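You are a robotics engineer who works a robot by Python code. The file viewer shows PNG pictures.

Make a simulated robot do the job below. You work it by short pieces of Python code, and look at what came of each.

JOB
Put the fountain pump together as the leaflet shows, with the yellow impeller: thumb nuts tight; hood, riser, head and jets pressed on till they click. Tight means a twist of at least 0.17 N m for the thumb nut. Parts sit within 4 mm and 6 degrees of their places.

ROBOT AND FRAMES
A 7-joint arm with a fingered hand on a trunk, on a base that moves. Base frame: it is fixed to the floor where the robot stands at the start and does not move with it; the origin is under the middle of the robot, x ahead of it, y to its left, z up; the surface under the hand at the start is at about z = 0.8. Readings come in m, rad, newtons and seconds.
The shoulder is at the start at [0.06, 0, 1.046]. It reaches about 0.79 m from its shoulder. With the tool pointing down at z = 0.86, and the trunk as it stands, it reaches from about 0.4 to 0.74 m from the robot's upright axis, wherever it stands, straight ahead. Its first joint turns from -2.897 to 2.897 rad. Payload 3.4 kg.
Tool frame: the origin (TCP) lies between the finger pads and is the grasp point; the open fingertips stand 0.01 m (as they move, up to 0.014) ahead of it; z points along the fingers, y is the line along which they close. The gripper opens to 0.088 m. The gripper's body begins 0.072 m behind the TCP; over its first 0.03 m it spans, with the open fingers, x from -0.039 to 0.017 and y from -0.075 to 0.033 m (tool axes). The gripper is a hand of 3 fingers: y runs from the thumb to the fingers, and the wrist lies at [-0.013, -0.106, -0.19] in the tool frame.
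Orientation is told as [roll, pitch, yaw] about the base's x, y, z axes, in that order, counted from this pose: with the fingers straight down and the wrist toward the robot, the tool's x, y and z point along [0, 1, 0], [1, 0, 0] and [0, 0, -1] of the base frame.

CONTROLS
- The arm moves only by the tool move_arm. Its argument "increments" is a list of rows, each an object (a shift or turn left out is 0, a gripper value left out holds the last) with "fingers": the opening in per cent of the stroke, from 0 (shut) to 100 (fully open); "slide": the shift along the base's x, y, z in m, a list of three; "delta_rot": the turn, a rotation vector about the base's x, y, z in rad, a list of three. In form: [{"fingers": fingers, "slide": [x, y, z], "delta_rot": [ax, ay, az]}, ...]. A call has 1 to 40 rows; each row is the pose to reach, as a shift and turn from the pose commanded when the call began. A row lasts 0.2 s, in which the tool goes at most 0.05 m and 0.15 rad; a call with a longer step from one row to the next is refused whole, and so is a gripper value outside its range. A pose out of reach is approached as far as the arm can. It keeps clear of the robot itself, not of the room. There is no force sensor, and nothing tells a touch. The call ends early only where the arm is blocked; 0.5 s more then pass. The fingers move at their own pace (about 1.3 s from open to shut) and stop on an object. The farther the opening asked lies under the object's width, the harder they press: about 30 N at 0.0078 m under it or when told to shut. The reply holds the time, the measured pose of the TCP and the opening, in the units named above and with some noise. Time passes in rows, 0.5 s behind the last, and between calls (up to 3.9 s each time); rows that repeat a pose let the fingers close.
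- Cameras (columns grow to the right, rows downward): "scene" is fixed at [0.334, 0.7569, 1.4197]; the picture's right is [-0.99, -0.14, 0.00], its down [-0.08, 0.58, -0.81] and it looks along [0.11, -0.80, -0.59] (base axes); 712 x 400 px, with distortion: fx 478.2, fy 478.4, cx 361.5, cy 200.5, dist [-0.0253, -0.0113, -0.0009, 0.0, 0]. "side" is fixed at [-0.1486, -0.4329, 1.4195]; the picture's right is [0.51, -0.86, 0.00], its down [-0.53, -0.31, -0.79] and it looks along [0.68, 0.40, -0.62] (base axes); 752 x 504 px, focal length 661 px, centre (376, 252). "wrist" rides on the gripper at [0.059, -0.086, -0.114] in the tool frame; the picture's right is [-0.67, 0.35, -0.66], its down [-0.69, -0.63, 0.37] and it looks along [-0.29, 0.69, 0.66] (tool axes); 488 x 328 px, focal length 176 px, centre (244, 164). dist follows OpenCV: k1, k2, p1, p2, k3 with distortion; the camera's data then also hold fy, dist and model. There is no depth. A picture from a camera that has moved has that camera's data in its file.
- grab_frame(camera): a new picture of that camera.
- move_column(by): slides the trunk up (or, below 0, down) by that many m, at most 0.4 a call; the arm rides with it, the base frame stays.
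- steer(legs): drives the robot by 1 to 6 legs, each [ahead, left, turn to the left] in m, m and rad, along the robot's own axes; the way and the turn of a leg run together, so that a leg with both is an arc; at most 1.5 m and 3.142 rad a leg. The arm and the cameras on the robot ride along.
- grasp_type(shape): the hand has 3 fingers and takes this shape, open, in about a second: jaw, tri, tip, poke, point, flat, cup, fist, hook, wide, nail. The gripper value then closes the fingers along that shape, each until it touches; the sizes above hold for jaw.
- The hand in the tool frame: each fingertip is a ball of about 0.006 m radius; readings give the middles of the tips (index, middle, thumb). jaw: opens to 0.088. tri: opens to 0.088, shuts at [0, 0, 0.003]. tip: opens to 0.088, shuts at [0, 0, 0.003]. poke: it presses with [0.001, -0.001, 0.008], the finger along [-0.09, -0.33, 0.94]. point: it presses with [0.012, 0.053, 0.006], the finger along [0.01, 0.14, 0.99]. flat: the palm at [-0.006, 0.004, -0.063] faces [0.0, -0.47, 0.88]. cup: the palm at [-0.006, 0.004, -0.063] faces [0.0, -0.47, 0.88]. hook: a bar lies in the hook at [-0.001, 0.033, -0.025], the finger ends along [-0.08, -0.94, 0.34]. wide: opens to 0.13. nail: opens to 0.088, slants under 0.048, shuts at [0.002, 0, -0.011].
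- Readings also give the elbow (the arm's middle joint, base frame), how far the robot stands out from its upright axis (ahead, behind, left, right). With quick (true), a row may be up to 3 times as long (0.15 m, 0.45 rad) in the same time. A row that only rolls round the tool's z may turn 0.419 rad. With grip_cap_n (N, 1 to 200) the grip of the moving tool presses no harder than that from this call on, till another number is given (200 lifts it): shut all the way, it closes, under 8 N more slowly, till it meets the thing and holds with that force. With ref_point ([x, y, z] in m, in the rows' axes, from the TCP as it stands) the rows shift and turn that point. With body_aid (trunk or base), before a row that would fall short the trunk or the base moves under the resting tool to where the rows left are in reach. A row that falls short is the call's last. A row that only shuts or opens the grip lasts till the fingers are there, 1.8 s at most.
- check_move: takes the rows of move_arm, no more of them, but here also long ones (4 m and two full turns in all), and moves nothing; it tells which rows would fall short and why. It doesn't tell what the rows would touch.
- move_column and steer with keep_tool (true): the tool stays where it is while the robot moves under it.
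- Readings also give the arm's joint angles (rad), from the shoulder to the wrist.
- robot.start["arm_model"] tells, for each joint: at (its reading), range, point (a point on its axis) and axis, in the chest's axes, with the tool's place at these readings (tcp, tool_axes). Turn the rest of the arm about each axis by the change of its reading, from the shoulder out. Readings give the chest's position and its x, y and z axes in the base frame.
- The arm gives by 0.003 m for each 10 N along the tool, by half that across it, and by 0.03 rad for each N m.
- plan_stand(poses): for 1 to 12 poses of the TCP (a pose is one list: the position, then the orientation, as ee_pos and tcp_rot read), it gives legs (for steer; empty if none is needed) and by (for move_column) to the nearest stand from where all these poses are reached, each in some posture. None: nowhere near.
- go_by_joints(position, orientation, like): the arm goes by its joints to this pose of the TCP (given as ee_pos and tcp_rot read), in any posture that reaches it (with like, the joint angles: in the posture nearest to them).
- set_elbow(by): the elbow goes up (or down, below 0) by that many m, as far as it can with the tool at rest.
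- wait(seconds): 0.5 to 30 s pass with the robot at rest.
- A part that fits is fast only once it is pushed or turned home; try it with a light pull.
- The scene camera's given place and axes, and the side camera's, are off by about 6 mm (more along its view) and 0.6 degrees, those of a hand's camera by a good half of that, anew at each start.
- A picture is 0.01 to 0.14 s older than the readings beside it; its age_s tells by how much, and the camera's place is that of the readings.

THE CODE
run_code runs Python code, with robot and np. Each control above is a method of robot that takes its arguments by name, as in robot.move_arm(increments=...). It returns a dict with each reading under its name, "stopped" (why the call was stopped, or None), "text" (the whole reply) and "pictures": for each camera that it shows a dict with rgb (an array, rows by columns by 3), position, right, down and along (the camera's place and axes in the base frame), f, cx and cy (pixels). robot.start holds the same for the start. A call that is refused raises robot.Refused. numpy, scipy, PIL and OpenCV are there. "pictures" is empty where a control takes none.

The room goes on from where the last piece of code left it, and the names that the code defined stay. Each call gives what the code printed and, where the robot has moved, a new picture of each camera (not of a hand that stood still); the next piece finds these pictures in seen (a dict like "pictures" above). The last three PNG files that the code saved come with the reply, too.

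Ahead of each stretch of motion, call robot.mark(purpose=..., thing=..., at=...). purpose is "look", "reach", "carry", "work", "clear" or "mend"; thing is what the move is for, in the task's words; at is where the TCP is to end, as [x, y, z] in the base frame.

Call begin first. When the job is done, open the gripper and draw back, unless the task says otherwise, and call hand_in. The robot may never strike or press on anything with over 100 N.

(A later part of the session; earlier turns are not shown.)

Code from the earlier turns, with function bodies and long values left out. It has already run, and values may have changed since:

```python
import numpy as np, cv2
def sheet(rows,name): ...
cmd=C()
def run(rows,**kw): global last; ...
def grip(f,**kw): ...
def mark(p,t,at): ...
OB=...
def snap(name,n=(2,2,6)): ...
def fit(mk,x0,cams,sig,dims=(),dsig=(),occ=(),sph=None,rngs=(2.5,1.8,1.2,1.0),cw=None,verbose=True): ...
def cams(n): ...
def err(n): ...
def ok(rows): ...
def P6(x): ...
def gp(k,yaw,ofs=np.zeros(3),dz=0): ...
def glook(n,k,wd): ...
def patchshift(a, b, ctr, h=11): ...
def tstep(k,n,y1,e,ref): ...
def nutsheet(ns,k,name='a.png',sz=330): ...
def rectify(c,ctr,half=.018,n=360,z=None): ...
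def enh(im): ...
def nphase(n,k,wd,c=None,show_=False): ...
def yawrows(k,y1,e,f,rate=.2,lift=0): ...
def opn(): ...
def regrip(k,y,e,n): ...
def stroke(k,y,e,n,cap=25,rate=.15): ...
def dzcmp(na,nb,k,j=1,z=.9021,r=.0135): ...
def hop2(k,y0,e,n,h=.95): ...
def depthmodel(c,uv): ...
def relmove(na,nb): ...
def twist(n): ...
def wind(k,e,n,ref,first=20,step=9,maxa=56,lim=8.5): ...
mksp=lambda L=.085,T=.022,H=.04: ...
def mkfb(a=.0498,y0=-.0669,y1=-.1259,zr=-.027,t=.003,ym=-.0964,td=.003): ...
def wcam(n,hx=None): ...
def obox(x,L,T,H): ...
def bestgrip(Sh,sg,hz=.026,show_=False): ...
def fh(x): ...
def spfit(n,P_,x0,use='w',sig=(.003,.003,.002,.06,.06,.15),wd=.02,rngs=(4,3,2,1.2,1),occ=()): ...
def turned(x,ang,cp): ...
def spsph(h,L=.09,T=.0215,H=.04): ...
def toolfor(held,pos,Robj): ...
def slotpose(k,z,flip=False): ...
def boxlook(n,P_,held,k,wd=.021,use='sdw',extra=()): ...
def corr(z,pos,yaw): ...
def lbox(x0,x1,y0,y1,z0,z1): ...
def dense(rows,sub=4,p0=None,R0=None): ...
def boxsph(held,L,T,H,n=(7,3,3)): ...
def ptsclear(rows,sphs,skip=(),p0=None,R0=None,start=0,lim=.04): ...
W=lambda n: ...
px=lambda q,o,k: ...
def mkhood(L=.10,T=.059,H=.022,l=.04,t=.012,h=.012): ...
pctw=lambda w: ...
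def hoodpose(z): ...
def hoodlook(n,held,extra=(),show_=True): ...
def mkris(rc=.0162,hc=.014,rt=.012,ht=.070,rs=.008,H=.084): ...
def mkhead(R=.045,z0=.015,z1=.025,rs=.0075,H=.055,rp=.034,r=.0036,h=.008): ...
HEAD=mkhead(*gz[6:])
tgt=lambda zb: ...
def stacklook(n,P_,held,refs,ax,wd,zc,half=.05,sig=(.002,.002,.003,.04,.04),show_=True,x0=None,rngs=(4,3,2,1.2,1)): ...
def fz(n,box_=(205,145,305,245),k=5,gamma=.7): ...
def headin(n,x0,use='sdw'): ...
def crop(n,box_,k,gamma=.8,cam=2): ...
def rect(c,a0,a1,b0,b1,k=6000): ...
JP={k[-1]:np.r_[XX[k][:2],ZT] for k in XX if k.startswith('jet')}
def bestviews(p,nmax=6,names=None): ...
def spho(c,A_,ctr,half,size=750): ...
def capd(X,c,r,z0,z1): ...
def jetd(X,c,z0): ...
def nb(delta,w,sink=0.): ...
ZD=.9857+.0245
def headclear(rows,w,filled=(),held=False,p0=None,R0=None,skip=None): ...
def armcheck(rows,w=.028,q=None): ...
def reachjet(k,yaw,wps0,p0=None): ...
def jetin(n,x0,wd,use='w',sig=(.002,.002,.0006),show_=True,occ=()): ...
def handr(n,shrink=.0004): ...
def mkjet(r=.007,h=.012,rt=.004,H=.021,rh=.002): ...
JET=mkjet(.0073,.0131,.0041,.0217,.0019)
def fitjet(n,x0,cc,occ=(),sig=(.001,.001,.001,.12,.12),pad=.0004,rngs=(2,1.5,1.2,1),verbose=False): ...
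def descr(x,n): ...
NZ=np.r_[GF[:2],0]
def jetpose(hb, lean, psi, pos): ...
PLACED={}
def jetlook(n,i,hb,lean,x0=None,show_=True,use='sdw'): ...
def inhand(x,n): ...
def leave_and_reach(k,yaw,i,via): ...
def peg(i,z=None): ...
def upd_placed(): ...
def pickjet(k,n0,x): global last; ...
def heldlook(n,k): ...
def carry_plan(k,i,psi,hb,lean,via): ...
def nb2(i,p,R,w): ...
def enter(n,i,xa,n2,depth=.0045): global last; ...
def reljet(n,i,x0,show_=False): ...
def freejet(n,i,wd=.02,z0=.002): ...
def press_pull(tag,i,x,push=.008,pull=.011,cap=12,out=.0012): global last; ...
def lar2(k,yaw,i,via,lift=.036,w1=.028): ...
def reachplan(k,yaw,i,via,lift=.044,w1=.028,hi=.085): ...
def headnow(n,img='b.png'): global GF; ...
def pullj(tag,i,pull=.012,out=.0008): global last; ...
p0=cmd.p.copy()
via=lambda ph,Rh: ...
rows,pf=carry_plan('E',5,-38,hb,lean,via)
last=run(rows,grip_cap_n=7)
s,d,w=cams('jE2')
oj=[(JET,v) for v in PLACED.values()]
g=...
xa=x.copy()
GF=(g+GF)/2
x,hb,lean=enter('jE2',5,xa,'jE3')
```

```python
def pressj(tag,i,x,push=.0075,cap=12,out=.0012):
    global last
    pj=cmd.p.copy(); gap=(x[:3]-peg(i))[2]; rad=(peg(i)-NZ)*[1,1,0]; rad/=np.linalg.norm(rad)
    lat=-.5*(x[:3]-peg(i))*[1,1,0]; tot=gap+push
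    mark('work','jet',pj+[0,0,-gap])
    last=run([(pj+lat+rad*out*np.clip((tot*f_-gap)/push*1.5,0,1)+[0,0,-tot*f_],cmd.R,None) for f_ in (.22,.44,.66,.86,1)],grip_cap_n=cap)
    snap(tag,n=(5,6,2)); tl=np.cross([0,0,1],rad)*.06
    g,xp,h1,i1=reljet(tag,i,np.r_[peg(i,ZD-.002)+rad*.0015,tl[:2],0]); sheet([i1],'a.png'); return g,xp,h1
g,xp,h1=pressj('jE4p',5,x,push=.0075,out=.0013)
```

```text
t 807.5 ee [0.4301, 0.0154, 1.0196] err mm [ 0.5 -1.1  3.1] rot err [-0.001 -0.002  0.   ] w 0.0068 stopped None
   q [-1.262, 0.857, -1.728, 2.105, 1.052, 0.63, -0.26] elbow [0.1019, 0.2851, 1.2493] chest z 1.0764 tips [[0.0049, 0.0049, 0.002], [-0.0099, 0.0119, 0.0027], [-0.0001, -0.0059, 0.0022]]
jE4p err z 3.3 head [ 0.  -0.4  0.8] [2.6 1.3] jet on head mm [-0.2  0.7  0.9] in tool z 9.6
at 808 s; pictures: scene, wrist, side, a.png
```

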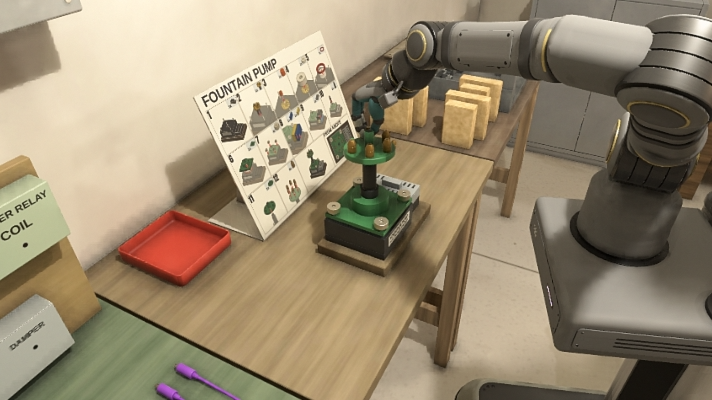

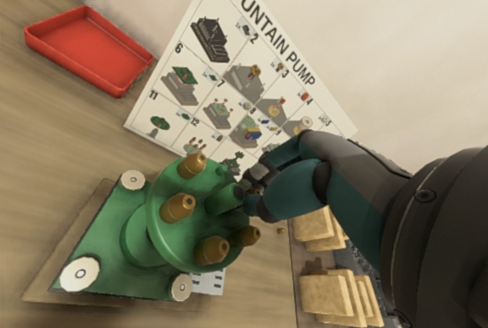

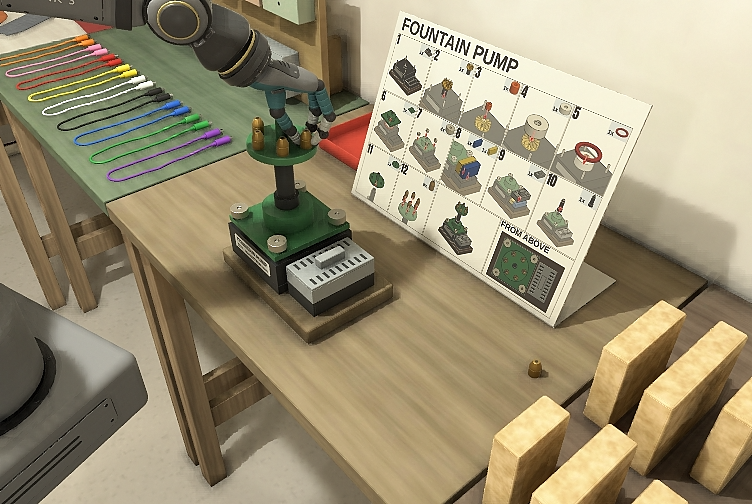

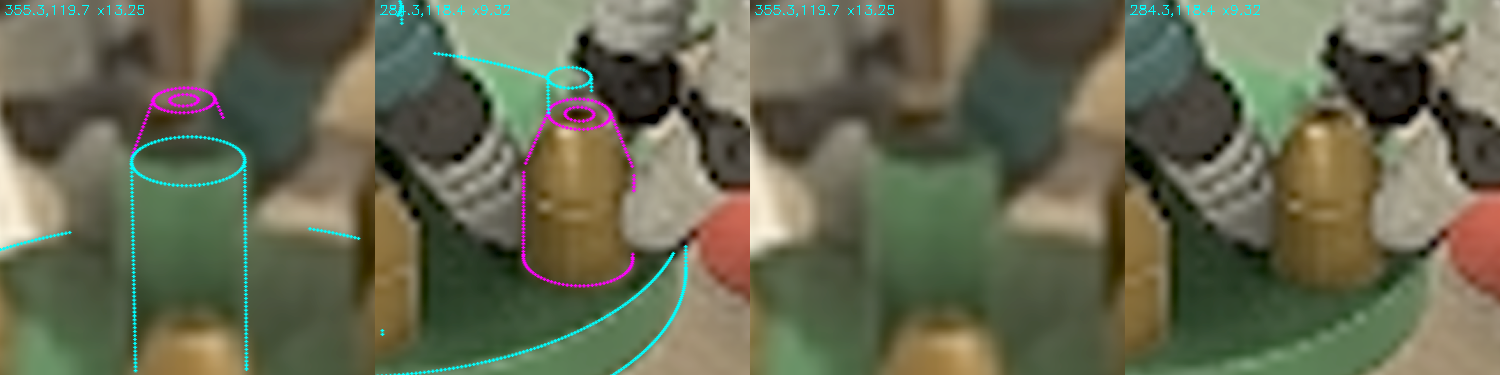

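```python
last=run([(cmd.p+[0,-.0002,-.0016],cmd.R,None)])
snap('jE5p',n=(4,5,2)); g,xp,h1,i1=reljet('jE5p',5,xp); sheet([i1],'b.png')
if err('jE5p')[2]>.0039:
    g,xp,h2=pullj('jE5u',5,pull=.012,out=.0008)
```

```text
t 808.0 ee [0.4297, 0.0153, 1.0192] err mm [ 0.1 -1.   4.3] rot err [-0.002 -0.003  0.   ] w 0.0063 stopped None
   q [-1.264, 0.855, -1.728, 2.108, 1.054, 0.627, -0.264] elbow [0.0984, 0.282, 1.2511] chest z 1.0764 tips [[0.0041, 0.0042, 0.0019], [-0.0099, 0.0119, 0.0027], [0.0005, -0.0058, 0.0013]]
jE5p err z 4.4 head [ 0.4 -0.5  0.7] [2.9 1.1] jet on head mm [-0.7  1.2  1. ] in tool z 9.3
t 809.1 ee [0.4313, 0.0184, 1.0244] err mm [ 1.9  1.  -2.5] rot err [0.    0.001 0.003] w 0.0046 stopped None
   q [-1.274, 0.86, -1.749, 2.098, 1.035, 0.653, -0.244] elbow [0.0978, 0.2847, 1.2527] chest z 1.0765 tips [[0.0041, 0.0042, 0.0019], [-0.0099, 0.012, 0.0027], [0.0008, -0.0065, 0.0031]]
jE5u err z -1.8 head [ 0.1 -0.6  1.1] [-2.2  0.5] jet on head mm [-0.2  0.8  0.9] in tool z 11.6
at 809 s; pictures: scene, wrist, side, b.png, a.png
```

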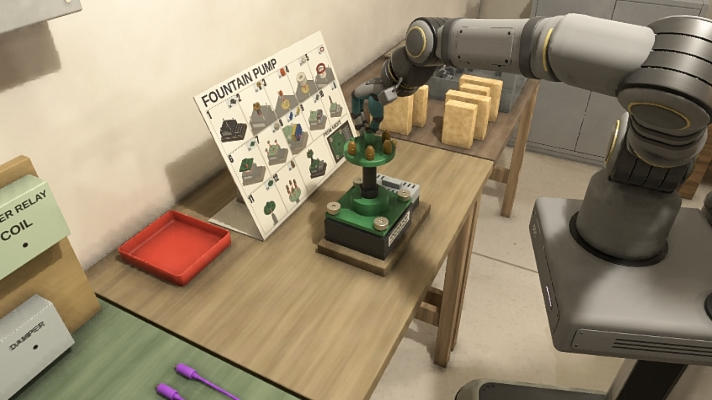

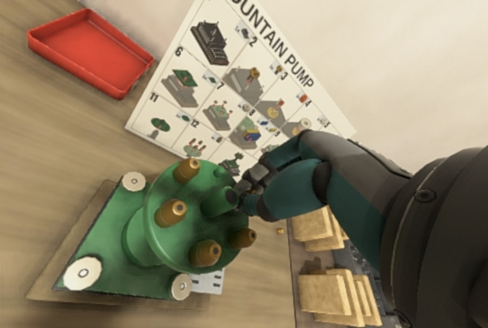

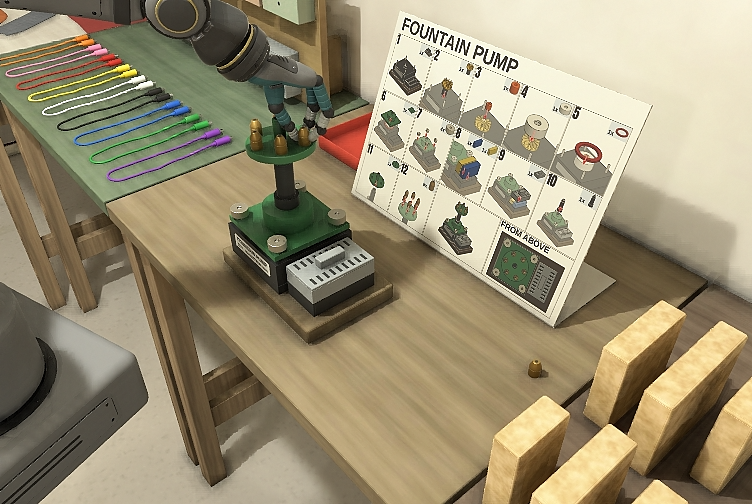

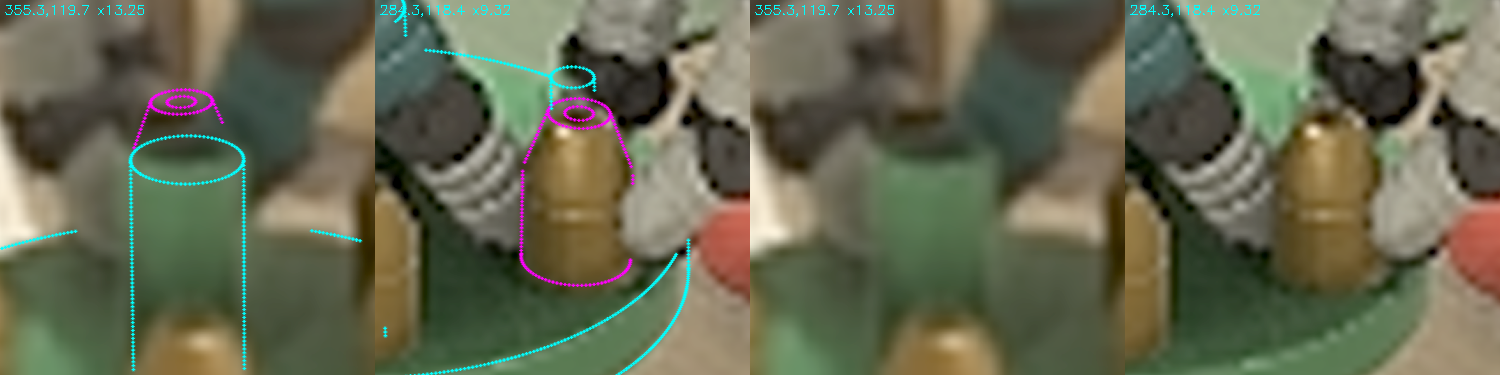

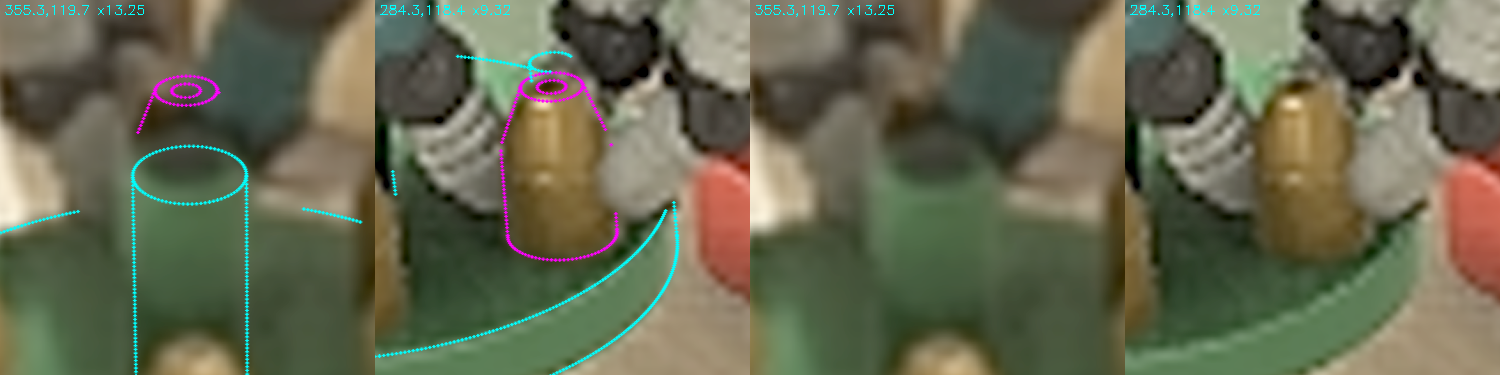

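```python
mark('clear','jet',cmd.p+[0,0,.04])
last=grip(pctw(.020))
snap('jE6',n=(6,8,4)); print((err('jE6')*1e3).round(1)); g,xf=freejet('jE6',5)
PLACED[5]=None; GF=g.copy(); upd_placed()
for yaw in (-38,-30,-20,-10):
    rows,pg,R=reachplan('F',yaw,5,lambda R:[dict(p=np.array([.425,-.14,1.065]),R=R,b=.08)],lift=.04,hi=.1)
```

```text
t 810.4 ee [0.4298, 0.0167, 1.0276] err mm [ 0.4 -0.7  0.7] rot err [-0.001  0.     0.003] w 0.0214 stopped None
   q [-1.274, 0.86, -1.754, 2.096, 1.033, 0.654, -0.244] elbow [0.0978, 0.2847, 1.2527] chest z 1.0767 tips [[0.0052, 0.016, 0.0027], [-0.0093, 0.0169, 0.0029], [-0.0001, -0.0172, 0.002]]
[0.3 0.4 0.6]
cam [ 0.2 -1.   1.   4.4 -3.7 -1.6] n 687 med px 0.38
jE6 head [ 0.2 -0.6  1.1] [-2.4  0.4] jet on head mm [0.6 0.7 0.9] [-1.4  1.3] ('bottom', array([-4.9,  1.9, 14. ]), 'at tips', array([-4.5,  2.8,  2.7]), 'lean x,y deg', array([2.1, 4.5]))
17 head (0.0024, 'stem', 0) (0.0161, 'stem', 0)
{'table': (0.0013, 17, 24)} (array([ 0.42,  1.15, -0.71,  1.37,  1.79,  0.54, -1.43]), 'minj6', np.float64(0.54), {})
17 head (0.0024, 'stem', 0) (0.0162, 'stem', 0)
{'table': (0.0013, 17, 24)} (array([ 0.47,  1.16, -0.7 ,  1.33,  1.78,  0.65, -1.54]), 'minj6', np.float64(0.64), {})
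17 head (0.0024, 'stem', 0) (0.0163, 'stem', 0)
{'table': (0.0013, 17, 24)} (array([ 0.53,  1.2 , -0.7 ,  1.25,  1.73,  0.79, -1.63]), 'minj6', np.float64(0.65), {})
17 head (0.0024, 'stem', 0) (0.0164, 'stem', 0)
{'table': (0.0013, 17, 24), 'blocks': (0.0274, 17, 40)} (array([ 0.6 ,  1.25, -0.71,  1.13,  1.68,  0.92, -1.7 ]), 'minj6', np.float64(0.65), {})
at 810 s; pictures: scene, wrist, side, a.png
```

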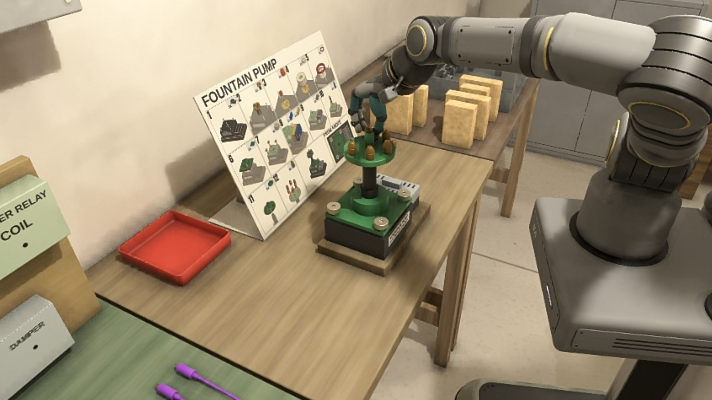

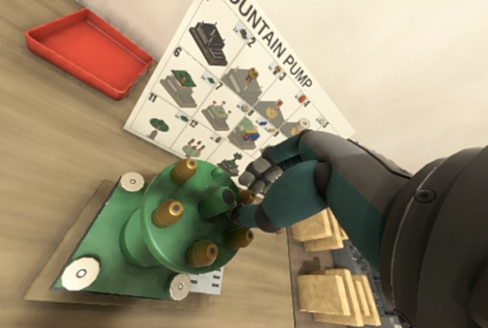

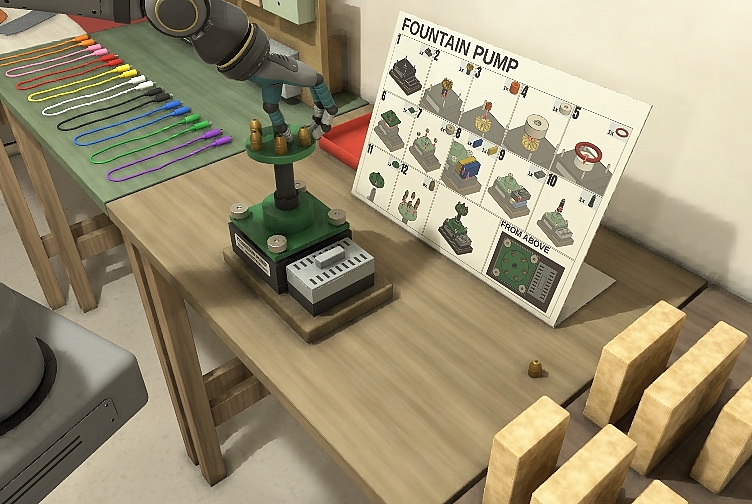

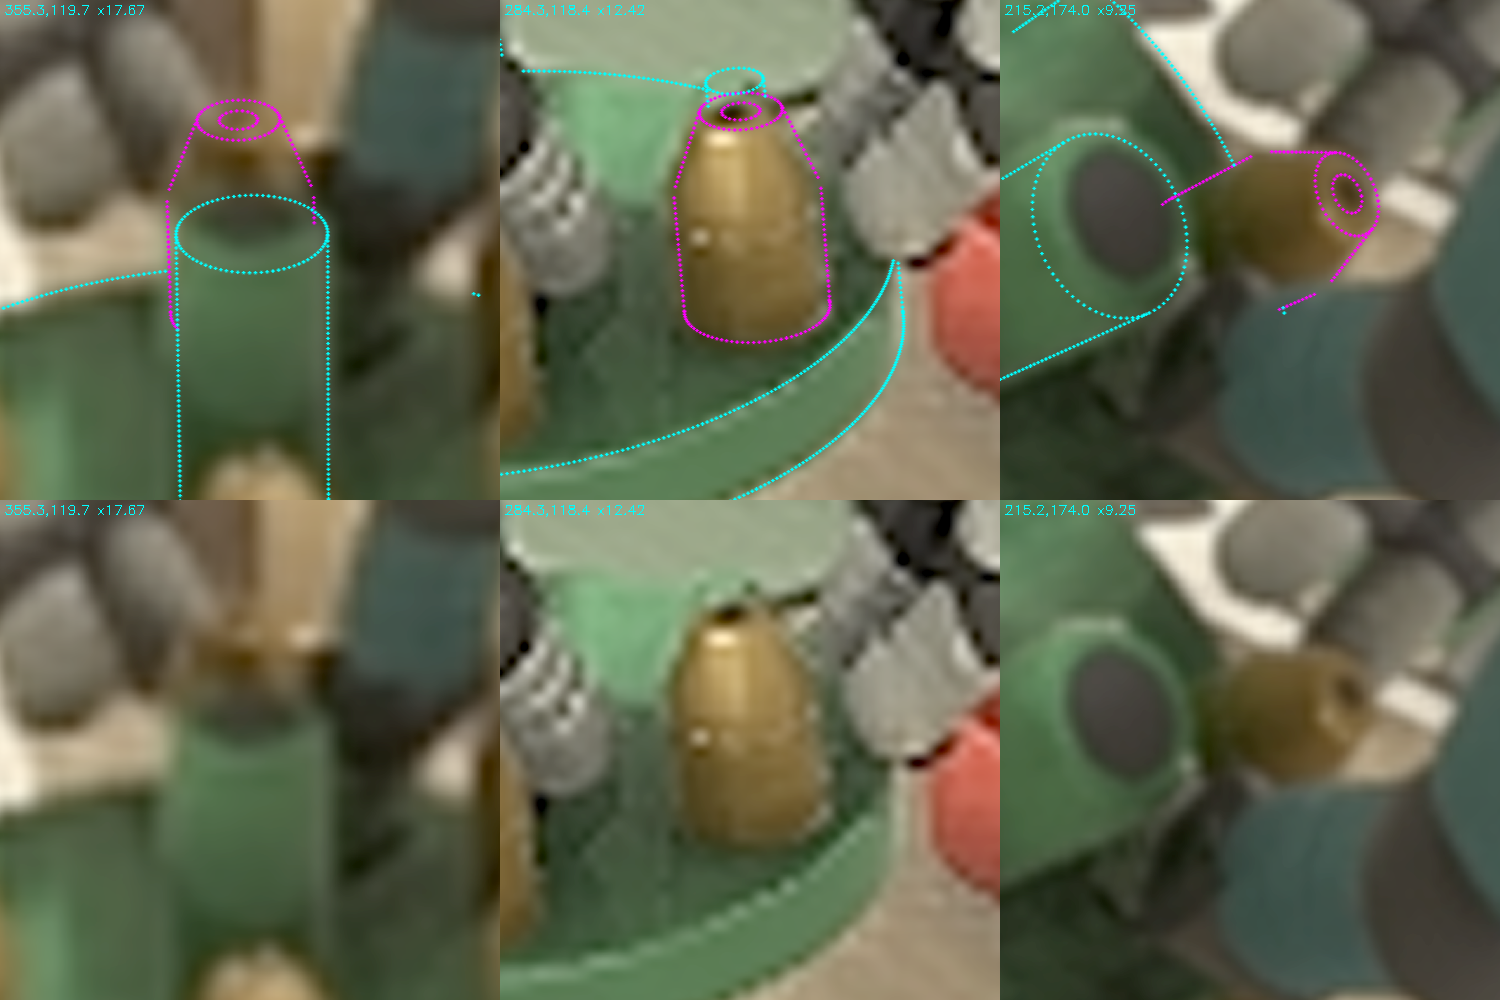

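```python
rows,pg,R=reachplan('F',-30,5,lambda R:[dict(p=np.array([.425,-.14,1.065]),R=R,b=.08)],lift=.04,hi=.1)
assert ok(rows+[(pg,R,None)])
mark('reach','jet',pg)
last=run(rows)
x=jetin('jF0',JP['F'],.028)
```

```text
17 head (0.0024, 'stem', 0) (0.0162, 'stem', 0)
{'table': (0.0013, 17, 24)} (array([ 0.47,  1.16, -0.7 ,  1.33,  1.78,  0.65, -1.54]), 'minj6', np.float64(0.64), {})
t 814.3 ee [0.4119, -0.327, 0.8372] err mm [ 1.1 -1.4  0.3] rot err [0.003 0.003 0.006] w 0.0272 stopped None
   q [0.456, 1.107, -0.731, 1.347, 1.702, 0.667, -1.475] elbow [0.2144, -0.0183, 1.1707] chest z 1.0761 tips [[0.0053, 0.0201, 0.0027], [-0.009, 0.02, 0.0025], [0.0003, -0.0203, 0.0022]]
err [ 0.6 -0.8  0.8]
fit [ 0.4103 -0.327   0.8012] tilt [-0.  0.  0.] dims [] sd mm [0.3  0.46 0.56] [0. 0. 0.] n [44]
in tool [-1.1 -3.5 36.4] prior [-1.7 -3.6 36.4]
at 814 s; pictures: scene, wrist, side, a.png
```

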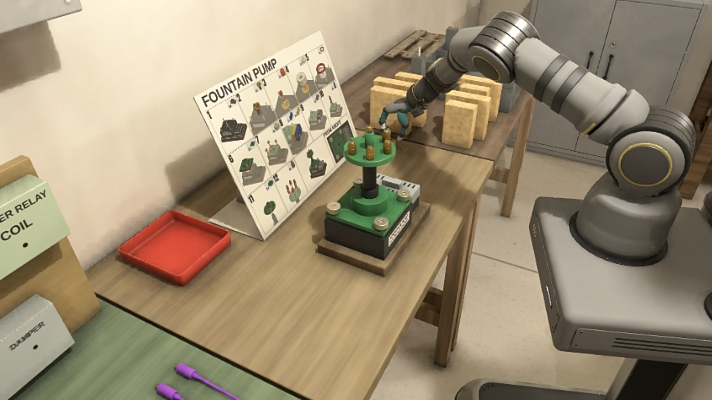

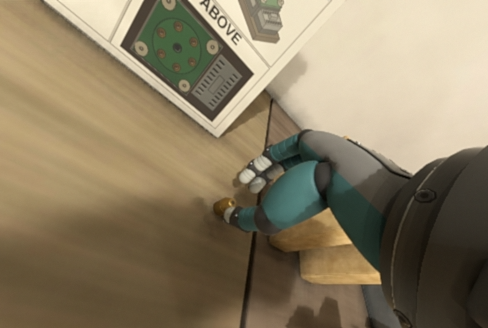

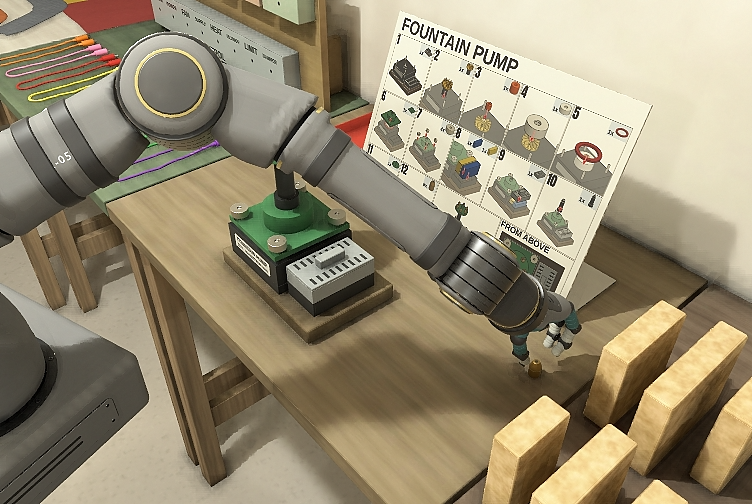

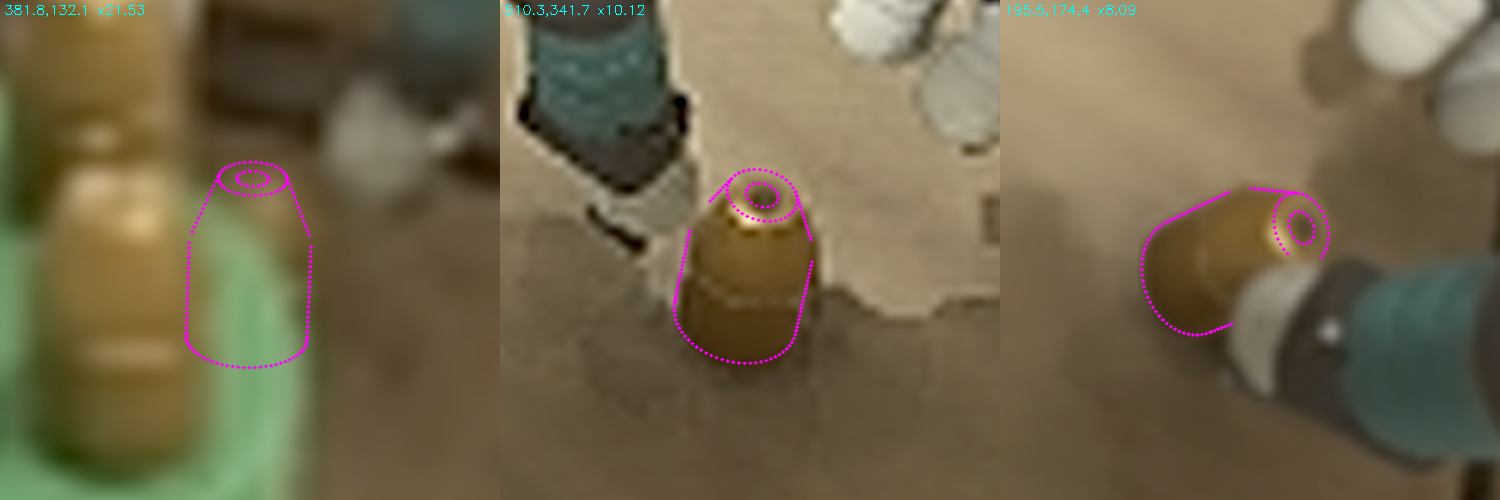

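```python
HB0=np.array([-.0020,-.0008,.0124])
pickjet('F','jF0',x)
x=heldlook('jF1','F')
hb,lean=inhand(x,'jF1')
for psi in range(-58,-40,3):
    ph,Rh=jetpose(hb,lean,psi,peg(0,ZD+.001))
    print(psi,[nb2(0,ph,Rh,w_) for w_ in (.009,.02)])
```

```text
t 815.4 ee [0.41, -0.3268, 0.8127] err mm [-0.4 -2.2 -0.1] rot err [0.001 0.004 0.006] w 0.0224 stopped None
   q [0.464, 1.169, -0.721, 1.328, 1.78, 0.658, -1.531] elbow [0.2231, -0.0191, 1.1552] chest z 1.0771 tips [[0.0053, 0.0159, 0.003], [-0.0088, 0.0169, 0.0034], [0.0, -0.0152, 0.0022]]
TCP height 0.0116
t 816.6 ee [0.4099, -0.3267, 0.8126] err mm [-0.5 -2.1 -0.2] rot err [0.003 0.003 0.006] w 0.012 stopped None
   q [0.464, 1.169, -0.721, 1.328, 1.78, 0.658, -1.531] elbow [0.2231, -0.0191, 1.1552] chest z 1.0771 tips [[0.005, 0.0101, 0.0038], [-0.0104, 0.0097, 0.0031], [0.0003, -0.0111, 0.0017]]
tips circle [-2.5  0.6] 12.1
('bottom', array([-1.9,  0.4, 11.3]), 'at tips', array([-1.7,  1.3,  2.8]), 'lean x,y deg', array([1.1, 6.5]))
-58 [{'stem': 7.1, 'P5': 13.9, 'P1': 3.1}, {'stem': 6.9, 'P5': 15.3, 'P1': 0.6}]
-55 [{'stem': 5.8, 'P5': 14.4, 'P1': 3.8}, {'stem': 5.5, 'P5': 16.1, 'P1': 1.6}]
-52 [{'stem': 4.5, 'P5': 14.9, 'P1': 4.6}, {'stem': 4.0, 'P5': 16.9, 'P1': 2.7}]
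-49 [{'stem': 3.2, 'P5': 15.4, 'P1': 5.4}, {'stem': 2.5, 'P5': 17.7, 'P1': 3.8}]
-46 [{'stem': 1.9, 'P5': 16.0, 'P1': 6.3}, {'stem': 1.1, 'P5': 18.5, 'P1': 5.0}]
-43 [{'stem': 0.7, 'P5': 16.5, 'P1': 7.2}, {'stem': -0.4, 'P5': 19.3, 'P1': 6.2}]
at 817 s; pictures: scene, wrist, side, a.png
```

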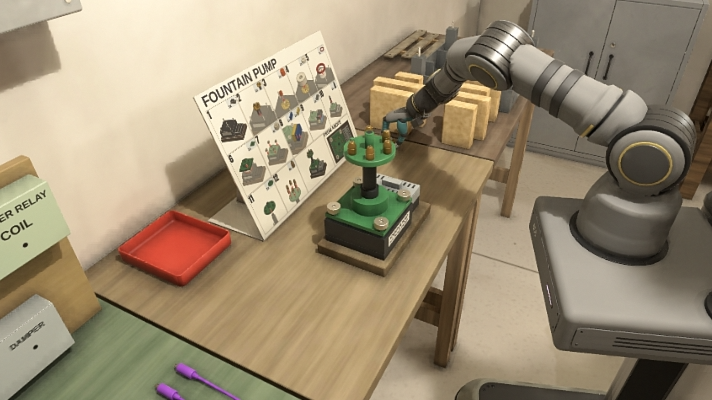

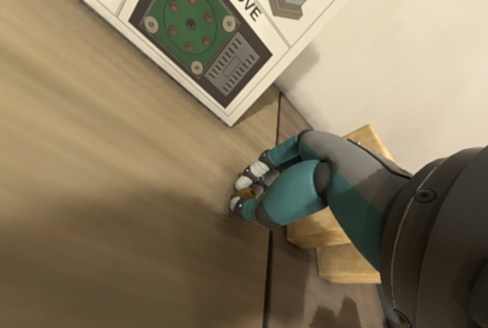

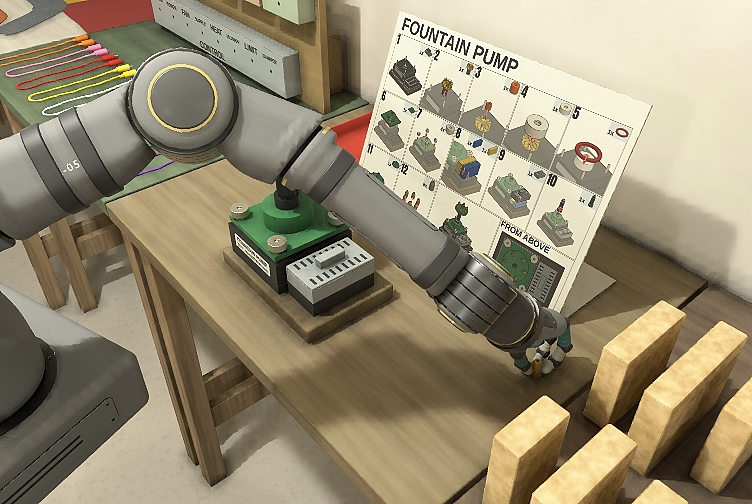

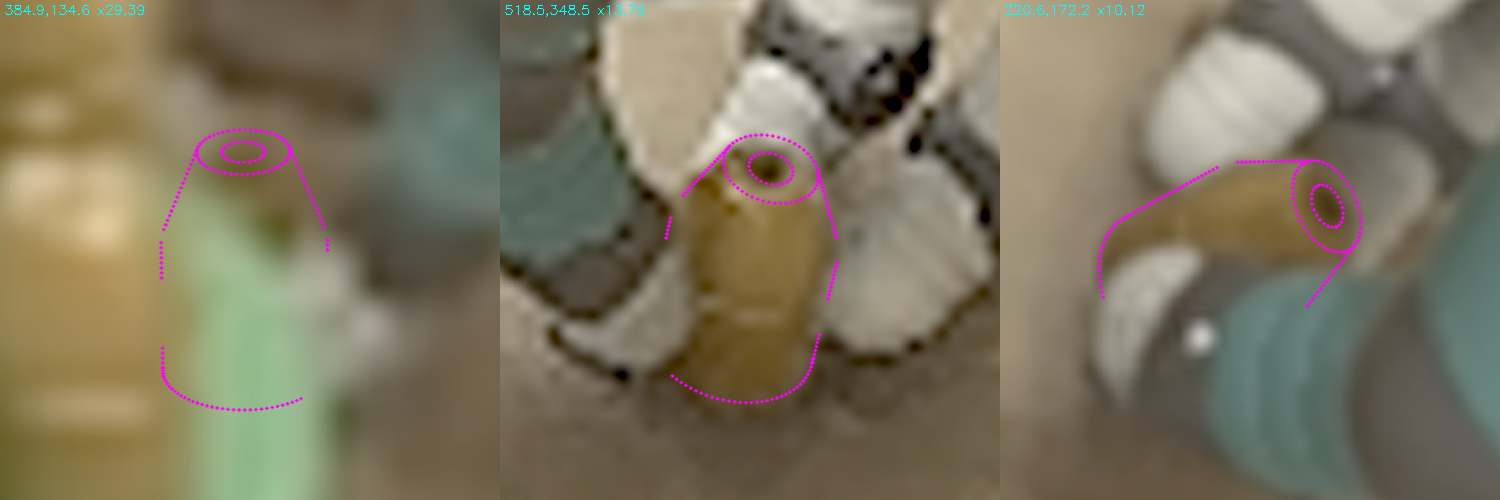

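```python
hb=np.array([-.0026,.0003,.0113]); lean=np.radians([.7,5.8])
p0=cmd.p.copy()
via=lambda ph,Rh:[dict(p=p0+[0,0,.14],b=.09),dict(p=ph+[0,-.09,.045],R=Rh,b=.05)]
rows,pf=carry_plan('F',0,-51,hb,lean,via); assert ok(rows)
hc=[headclear(rows[:k],.009,filled=list(PLACED),held=True,skip=0) for k in range(8,len(rows)+1,2)]; print(hc)
print(np.array([r[0] for r in rows]).round(3))
```

```text
17 head (0.0077, 'stem', 16) seated [{'stem': 5.3, 'P5': 16.2, 'P1': 3.6}, {'stem': 4.8, 'P5': 18.4, 'P1': 1.6}]
{'table': (0.019, 1, 24)} (array([-1.22,  1.08, -1.71,  1.95,  0.94,  0.77,  0.21]), 'minj6', np.float64(0.57), {})
[(0.1069, 'P5', 7), (0.0947, 'P5', 9), (0.0452, 'P5', 11), (0.0249, 'stem', 13), (0.0111, 'stem', 15)]
[[ 0.41  -0.325  0.824]
 [ 0.41  -0.325  0.847]
 [ 0.411 -0.324  0.88 ]
 [ 0.412 -0.314  0.922]
 [ 0.416 -0.291  0.958]
 [ 0.422 -0.257  0.985]
 [ 0.428 -0.219  1.004]
 [ 0.435 -0.18   1.022]
 [ 0.442 -0.141  1.041]
 [ 0.448 -0.102  1.059]
 [ 0.454 -0.062  1.074]
 [ 0.456 -0.025  1.075]
 [ 0.456  0.003  1.069]
 [ 0.456  0.024  1.064]
 [ 0.456  0.034  1.056]
 [ 0.456  0.036  1.044]
 [ 0.456  0.036  1.038]]
at 817 s; pictures: scene, wrist, side
```

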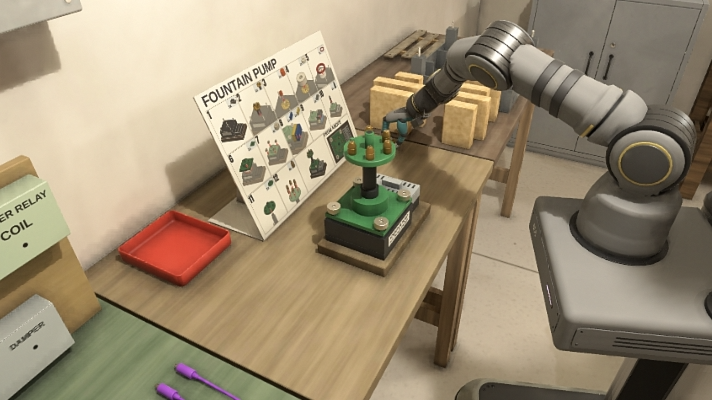

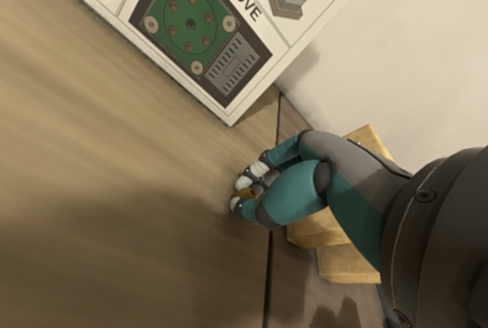

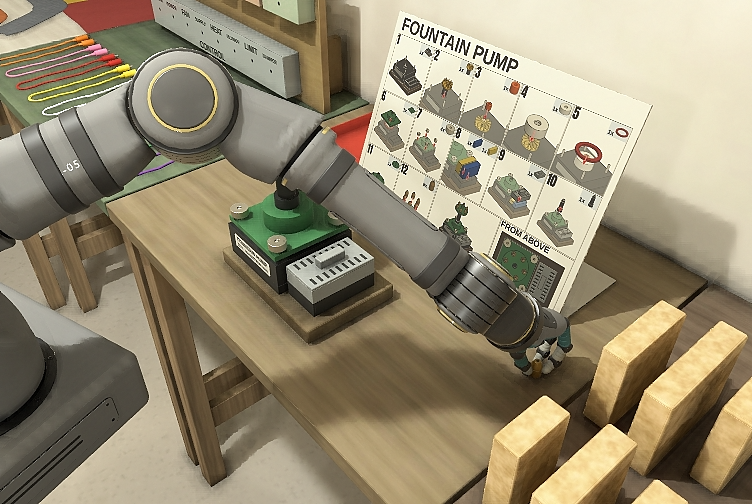

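```python
rows,pf=carry_plan('F',0,-50,hb,lean,via); assert ok(rows)
mark('carry','jet',pf)
last=run(rows,grip_cap_n=7); OB.pop('jetF')
x=jetlook('jF2',0,hb,lean)
s,d,w=cams('jF2'); oj=[(JET,v) for v in PLACED.values()]
g=fit(HEAD,GF,[s,d],[.002,.002,.001,.03,.03,.01],occ=[(JET,x)]+oj,sph=handr('jF2',-.001),rngs=(2.5,1.5,1.2,1),verbose=False)
print('head',((g[:3]-[.4230,.0454,.9858])*1e3).round(1),np.degrees(g[3:6]).round(1),'was',((GF[:3]-[.4230,.0454,.9858])*1e3).round(1),np.degrees(GF[3:6]).round(1))
```

```text
17 head (0.0074, 'stem', 16) seated [{'stem': 4.9, 'P5': 16.3, 'P1': 3.9}, {'stem': 4.3, 'P5': 18.7, 'P1': 2.0}]
{'table': (0.019, 1, 24)} (array([-1.23,  1.07, -1.71,  1.96,  0.94,  0.76,  0.18]), 'minj6', np.float64(0.57), {})
t 820.6 ee [0.4574, 0.0343, 1.0372] err mm [ 1.  -1.9 -0.4] rot err [-0.004 -0.     0.005] w 0.0105 stopped None
   q [-1.222, 1.051, -1.74, 1.927, 0.92, 0.794, 0.176] elbow [0.1165, 0.3082, 1.2093] chest z 1.0748 tips [[0.005, 0.0089, 0.0022], [-0.0104, 0.0097, 0.0031], [0.0, -0.0115, 0.0022]]
err [ 0.9 -0.9  0.4]
cam [-0.3 -0.4  0.5  2.2 -1.4 -0.5] n 521 med px 0.37
sd off mm [ 1.2 -0.2 15.1] tilt [0.3 2.2] ('bottom', array([-2.3,  0.4, 11.3]), 'at tips', array([-2. ,  1.5,  2.8]), 'lean x,y deg', array([2.1, 7.5]))
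dw off mm [ 0.5  0.5 14.8] tilt [0.6 2.8] ('bottom', array([-2.4, -0.7, 11.5]), 'at tips', array([-2.1,  0.5,  2.8]), 'lean x,y deg', array([2.4, 8.1]))
sw off mm [ 0.7 -0.  14.9] tilt [-1.   2.1] ('bottom', array([-2.6, -0.1, 11.5]), 'at tips', array([-2.1,  0.9,  2.8]), 'lean x,y deg', array([2.9, 6.4]))
sdw off mm [ 0.5  0.4 15. ] tilt [-0.3  2.5] ('bottom', array([-2.4, -0.6, 11.3]), 'at tips', array([-2. ,  0.5,  2.8]), 'lean x,y deg', array([2.8, 7.2]))
head [ 0.1 -0.1  0.8] [ -1.6   0.3 -21.9] was [ 0.2 -0.6  1.1] [ -2.4   0.4 -21.9]
at 821 s; pictures: scene, wrist, side, a.png
```

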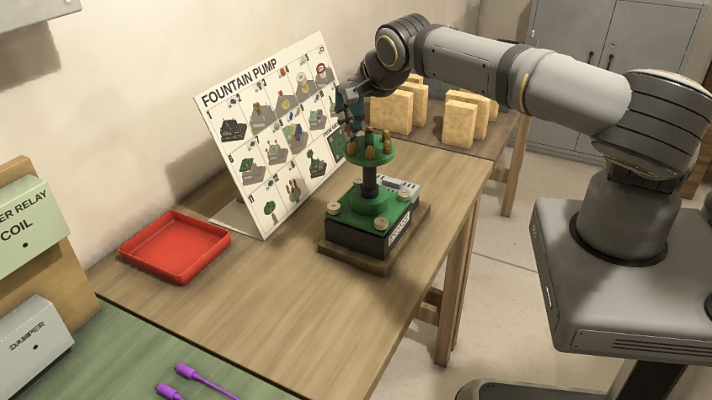

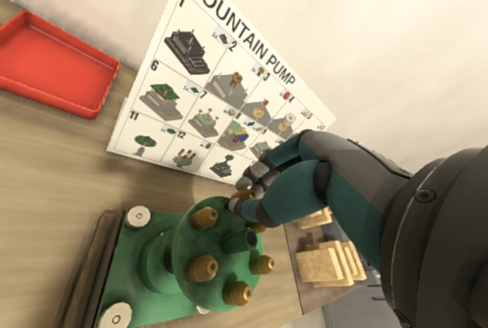

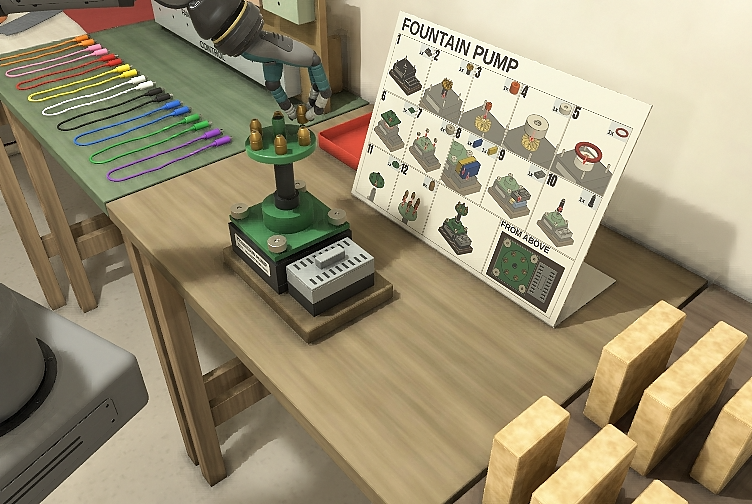

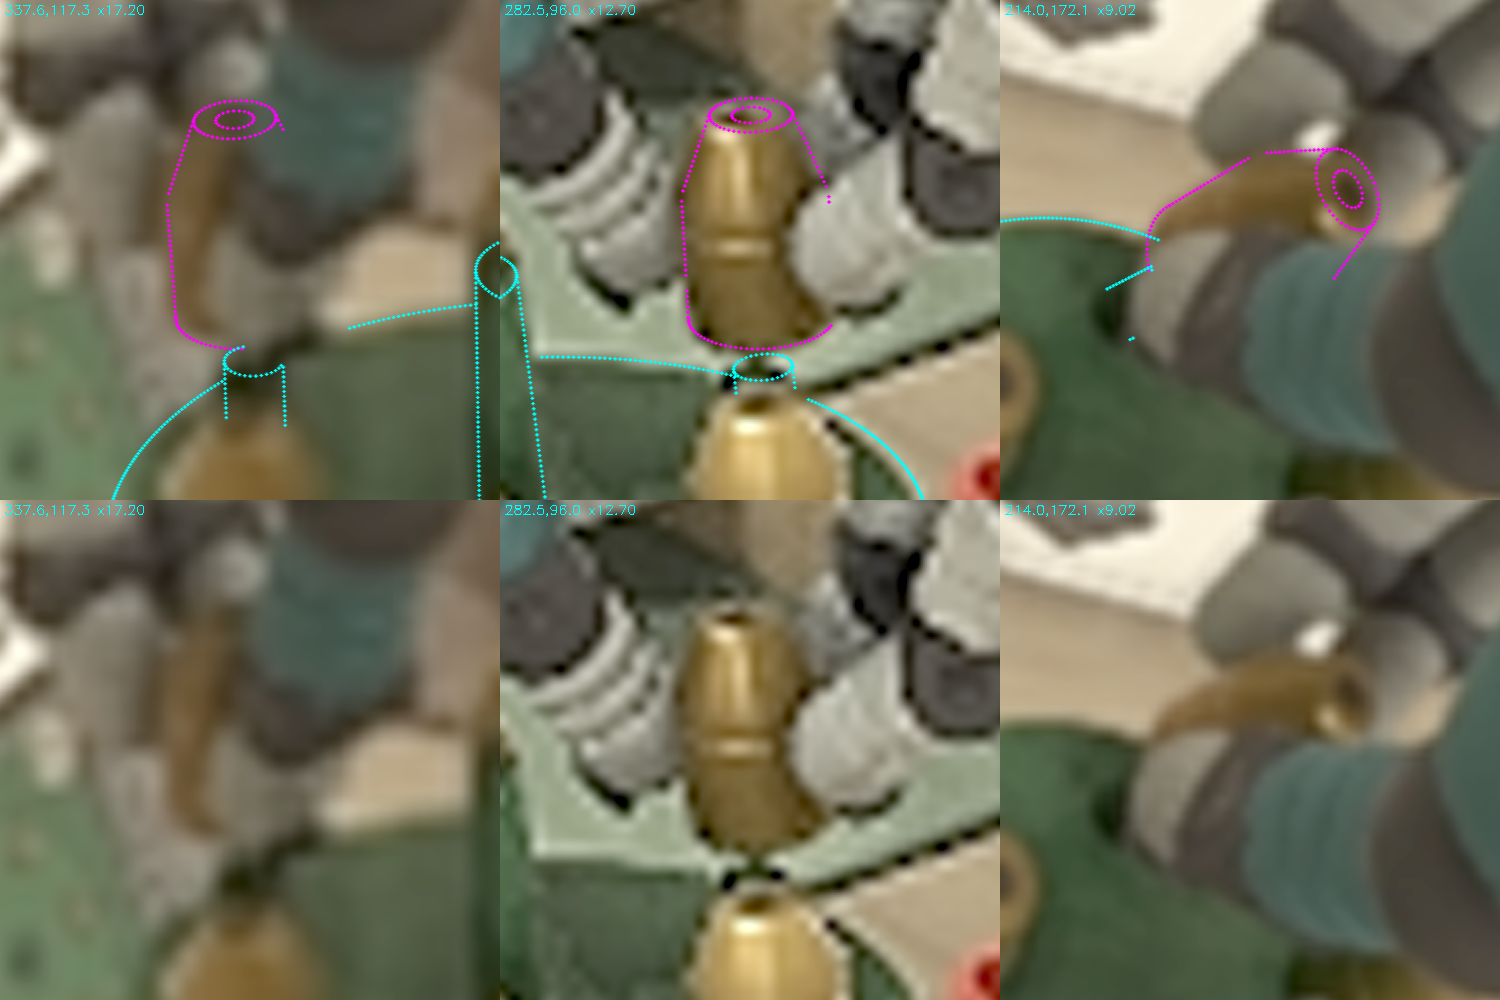

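```python
xa=x.copy(); xa[:3]=peg(0)+[.0005,.0005,.0150]; xa[3:5]=np.radians([.3,1.2])
GF=(g+GF)/2; upd_placed()
x,hb,lean=enter('jF2',0,xa,'jF3')
```

```text
move [-0.7  0.1 -3. ] turn [-0.3 -1.2 -0. ] [{'stem': 4.1, 'P5': 15.8, 'P1': 4.0}, {'stem': 3.6, 'P5': 18.1, 'P1': 2.3}]
t 822.0 ee [0.4551, 0.035, 1.0282] err mm [-0.7 -1.3  0.6] rot err [0.006 0.004 0.007] w 0.0105 stopped None
   q [-1.241, 1.051, -1.724, 1.969, 0.944, 0.745, 0.169] elbow [0.1137, 0.3101, 1.2098] chest z 1.0748 tips [[0.005, 0.0089, 0.0022], [-0.0104, 0.0097, 0.0031], [0.0, -0.0115, 0.0022]]
err [-1.6 -0.6  0.5]
cam [-0.3 -1.5  0.3  0.3 -1.2 -0.9] n 485 med px 0.32
sd off mm [-2.2  1.2  5.7] tilt [-1.1  1.1] ('bottom', array([-2. , -0.8, 10.9]), 'at tips', array([-1.5,  0.2,  2.8]), 'lean x,y deg', array([3. , 6.4]))
dw off mm [-1.   1.4  5.5] tilt [-1.  -3.1] ('bottom', array([-1. , -0.1, 11.2]), 'at tips', array([-1. ,  0.5,  2.7]), 'lean x,y deg', array([-0.3,  3.8]))
sw off mm [-0.8  1.3  5.3] tilt [ 2.6 -0.8] ('bottom', array([-0.9,  0. , 11.4]), 'at tips', array([-1. ,  1.2,  2.8]), 'lean x,y deg', array([-0.8,  8. ]))
sdw off mm [-0.8  1.7  5.8] tilt [ 0.4 -3. ] ('bottom', array([-0.6, -0.2, 10.8]), 'at tips', array([-0.8,  0.5,  2.7]), 'lean x,y deg', array([-1.1,  4.8]))
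at 822 s; pictures: scene, wrist, side, a.png
```

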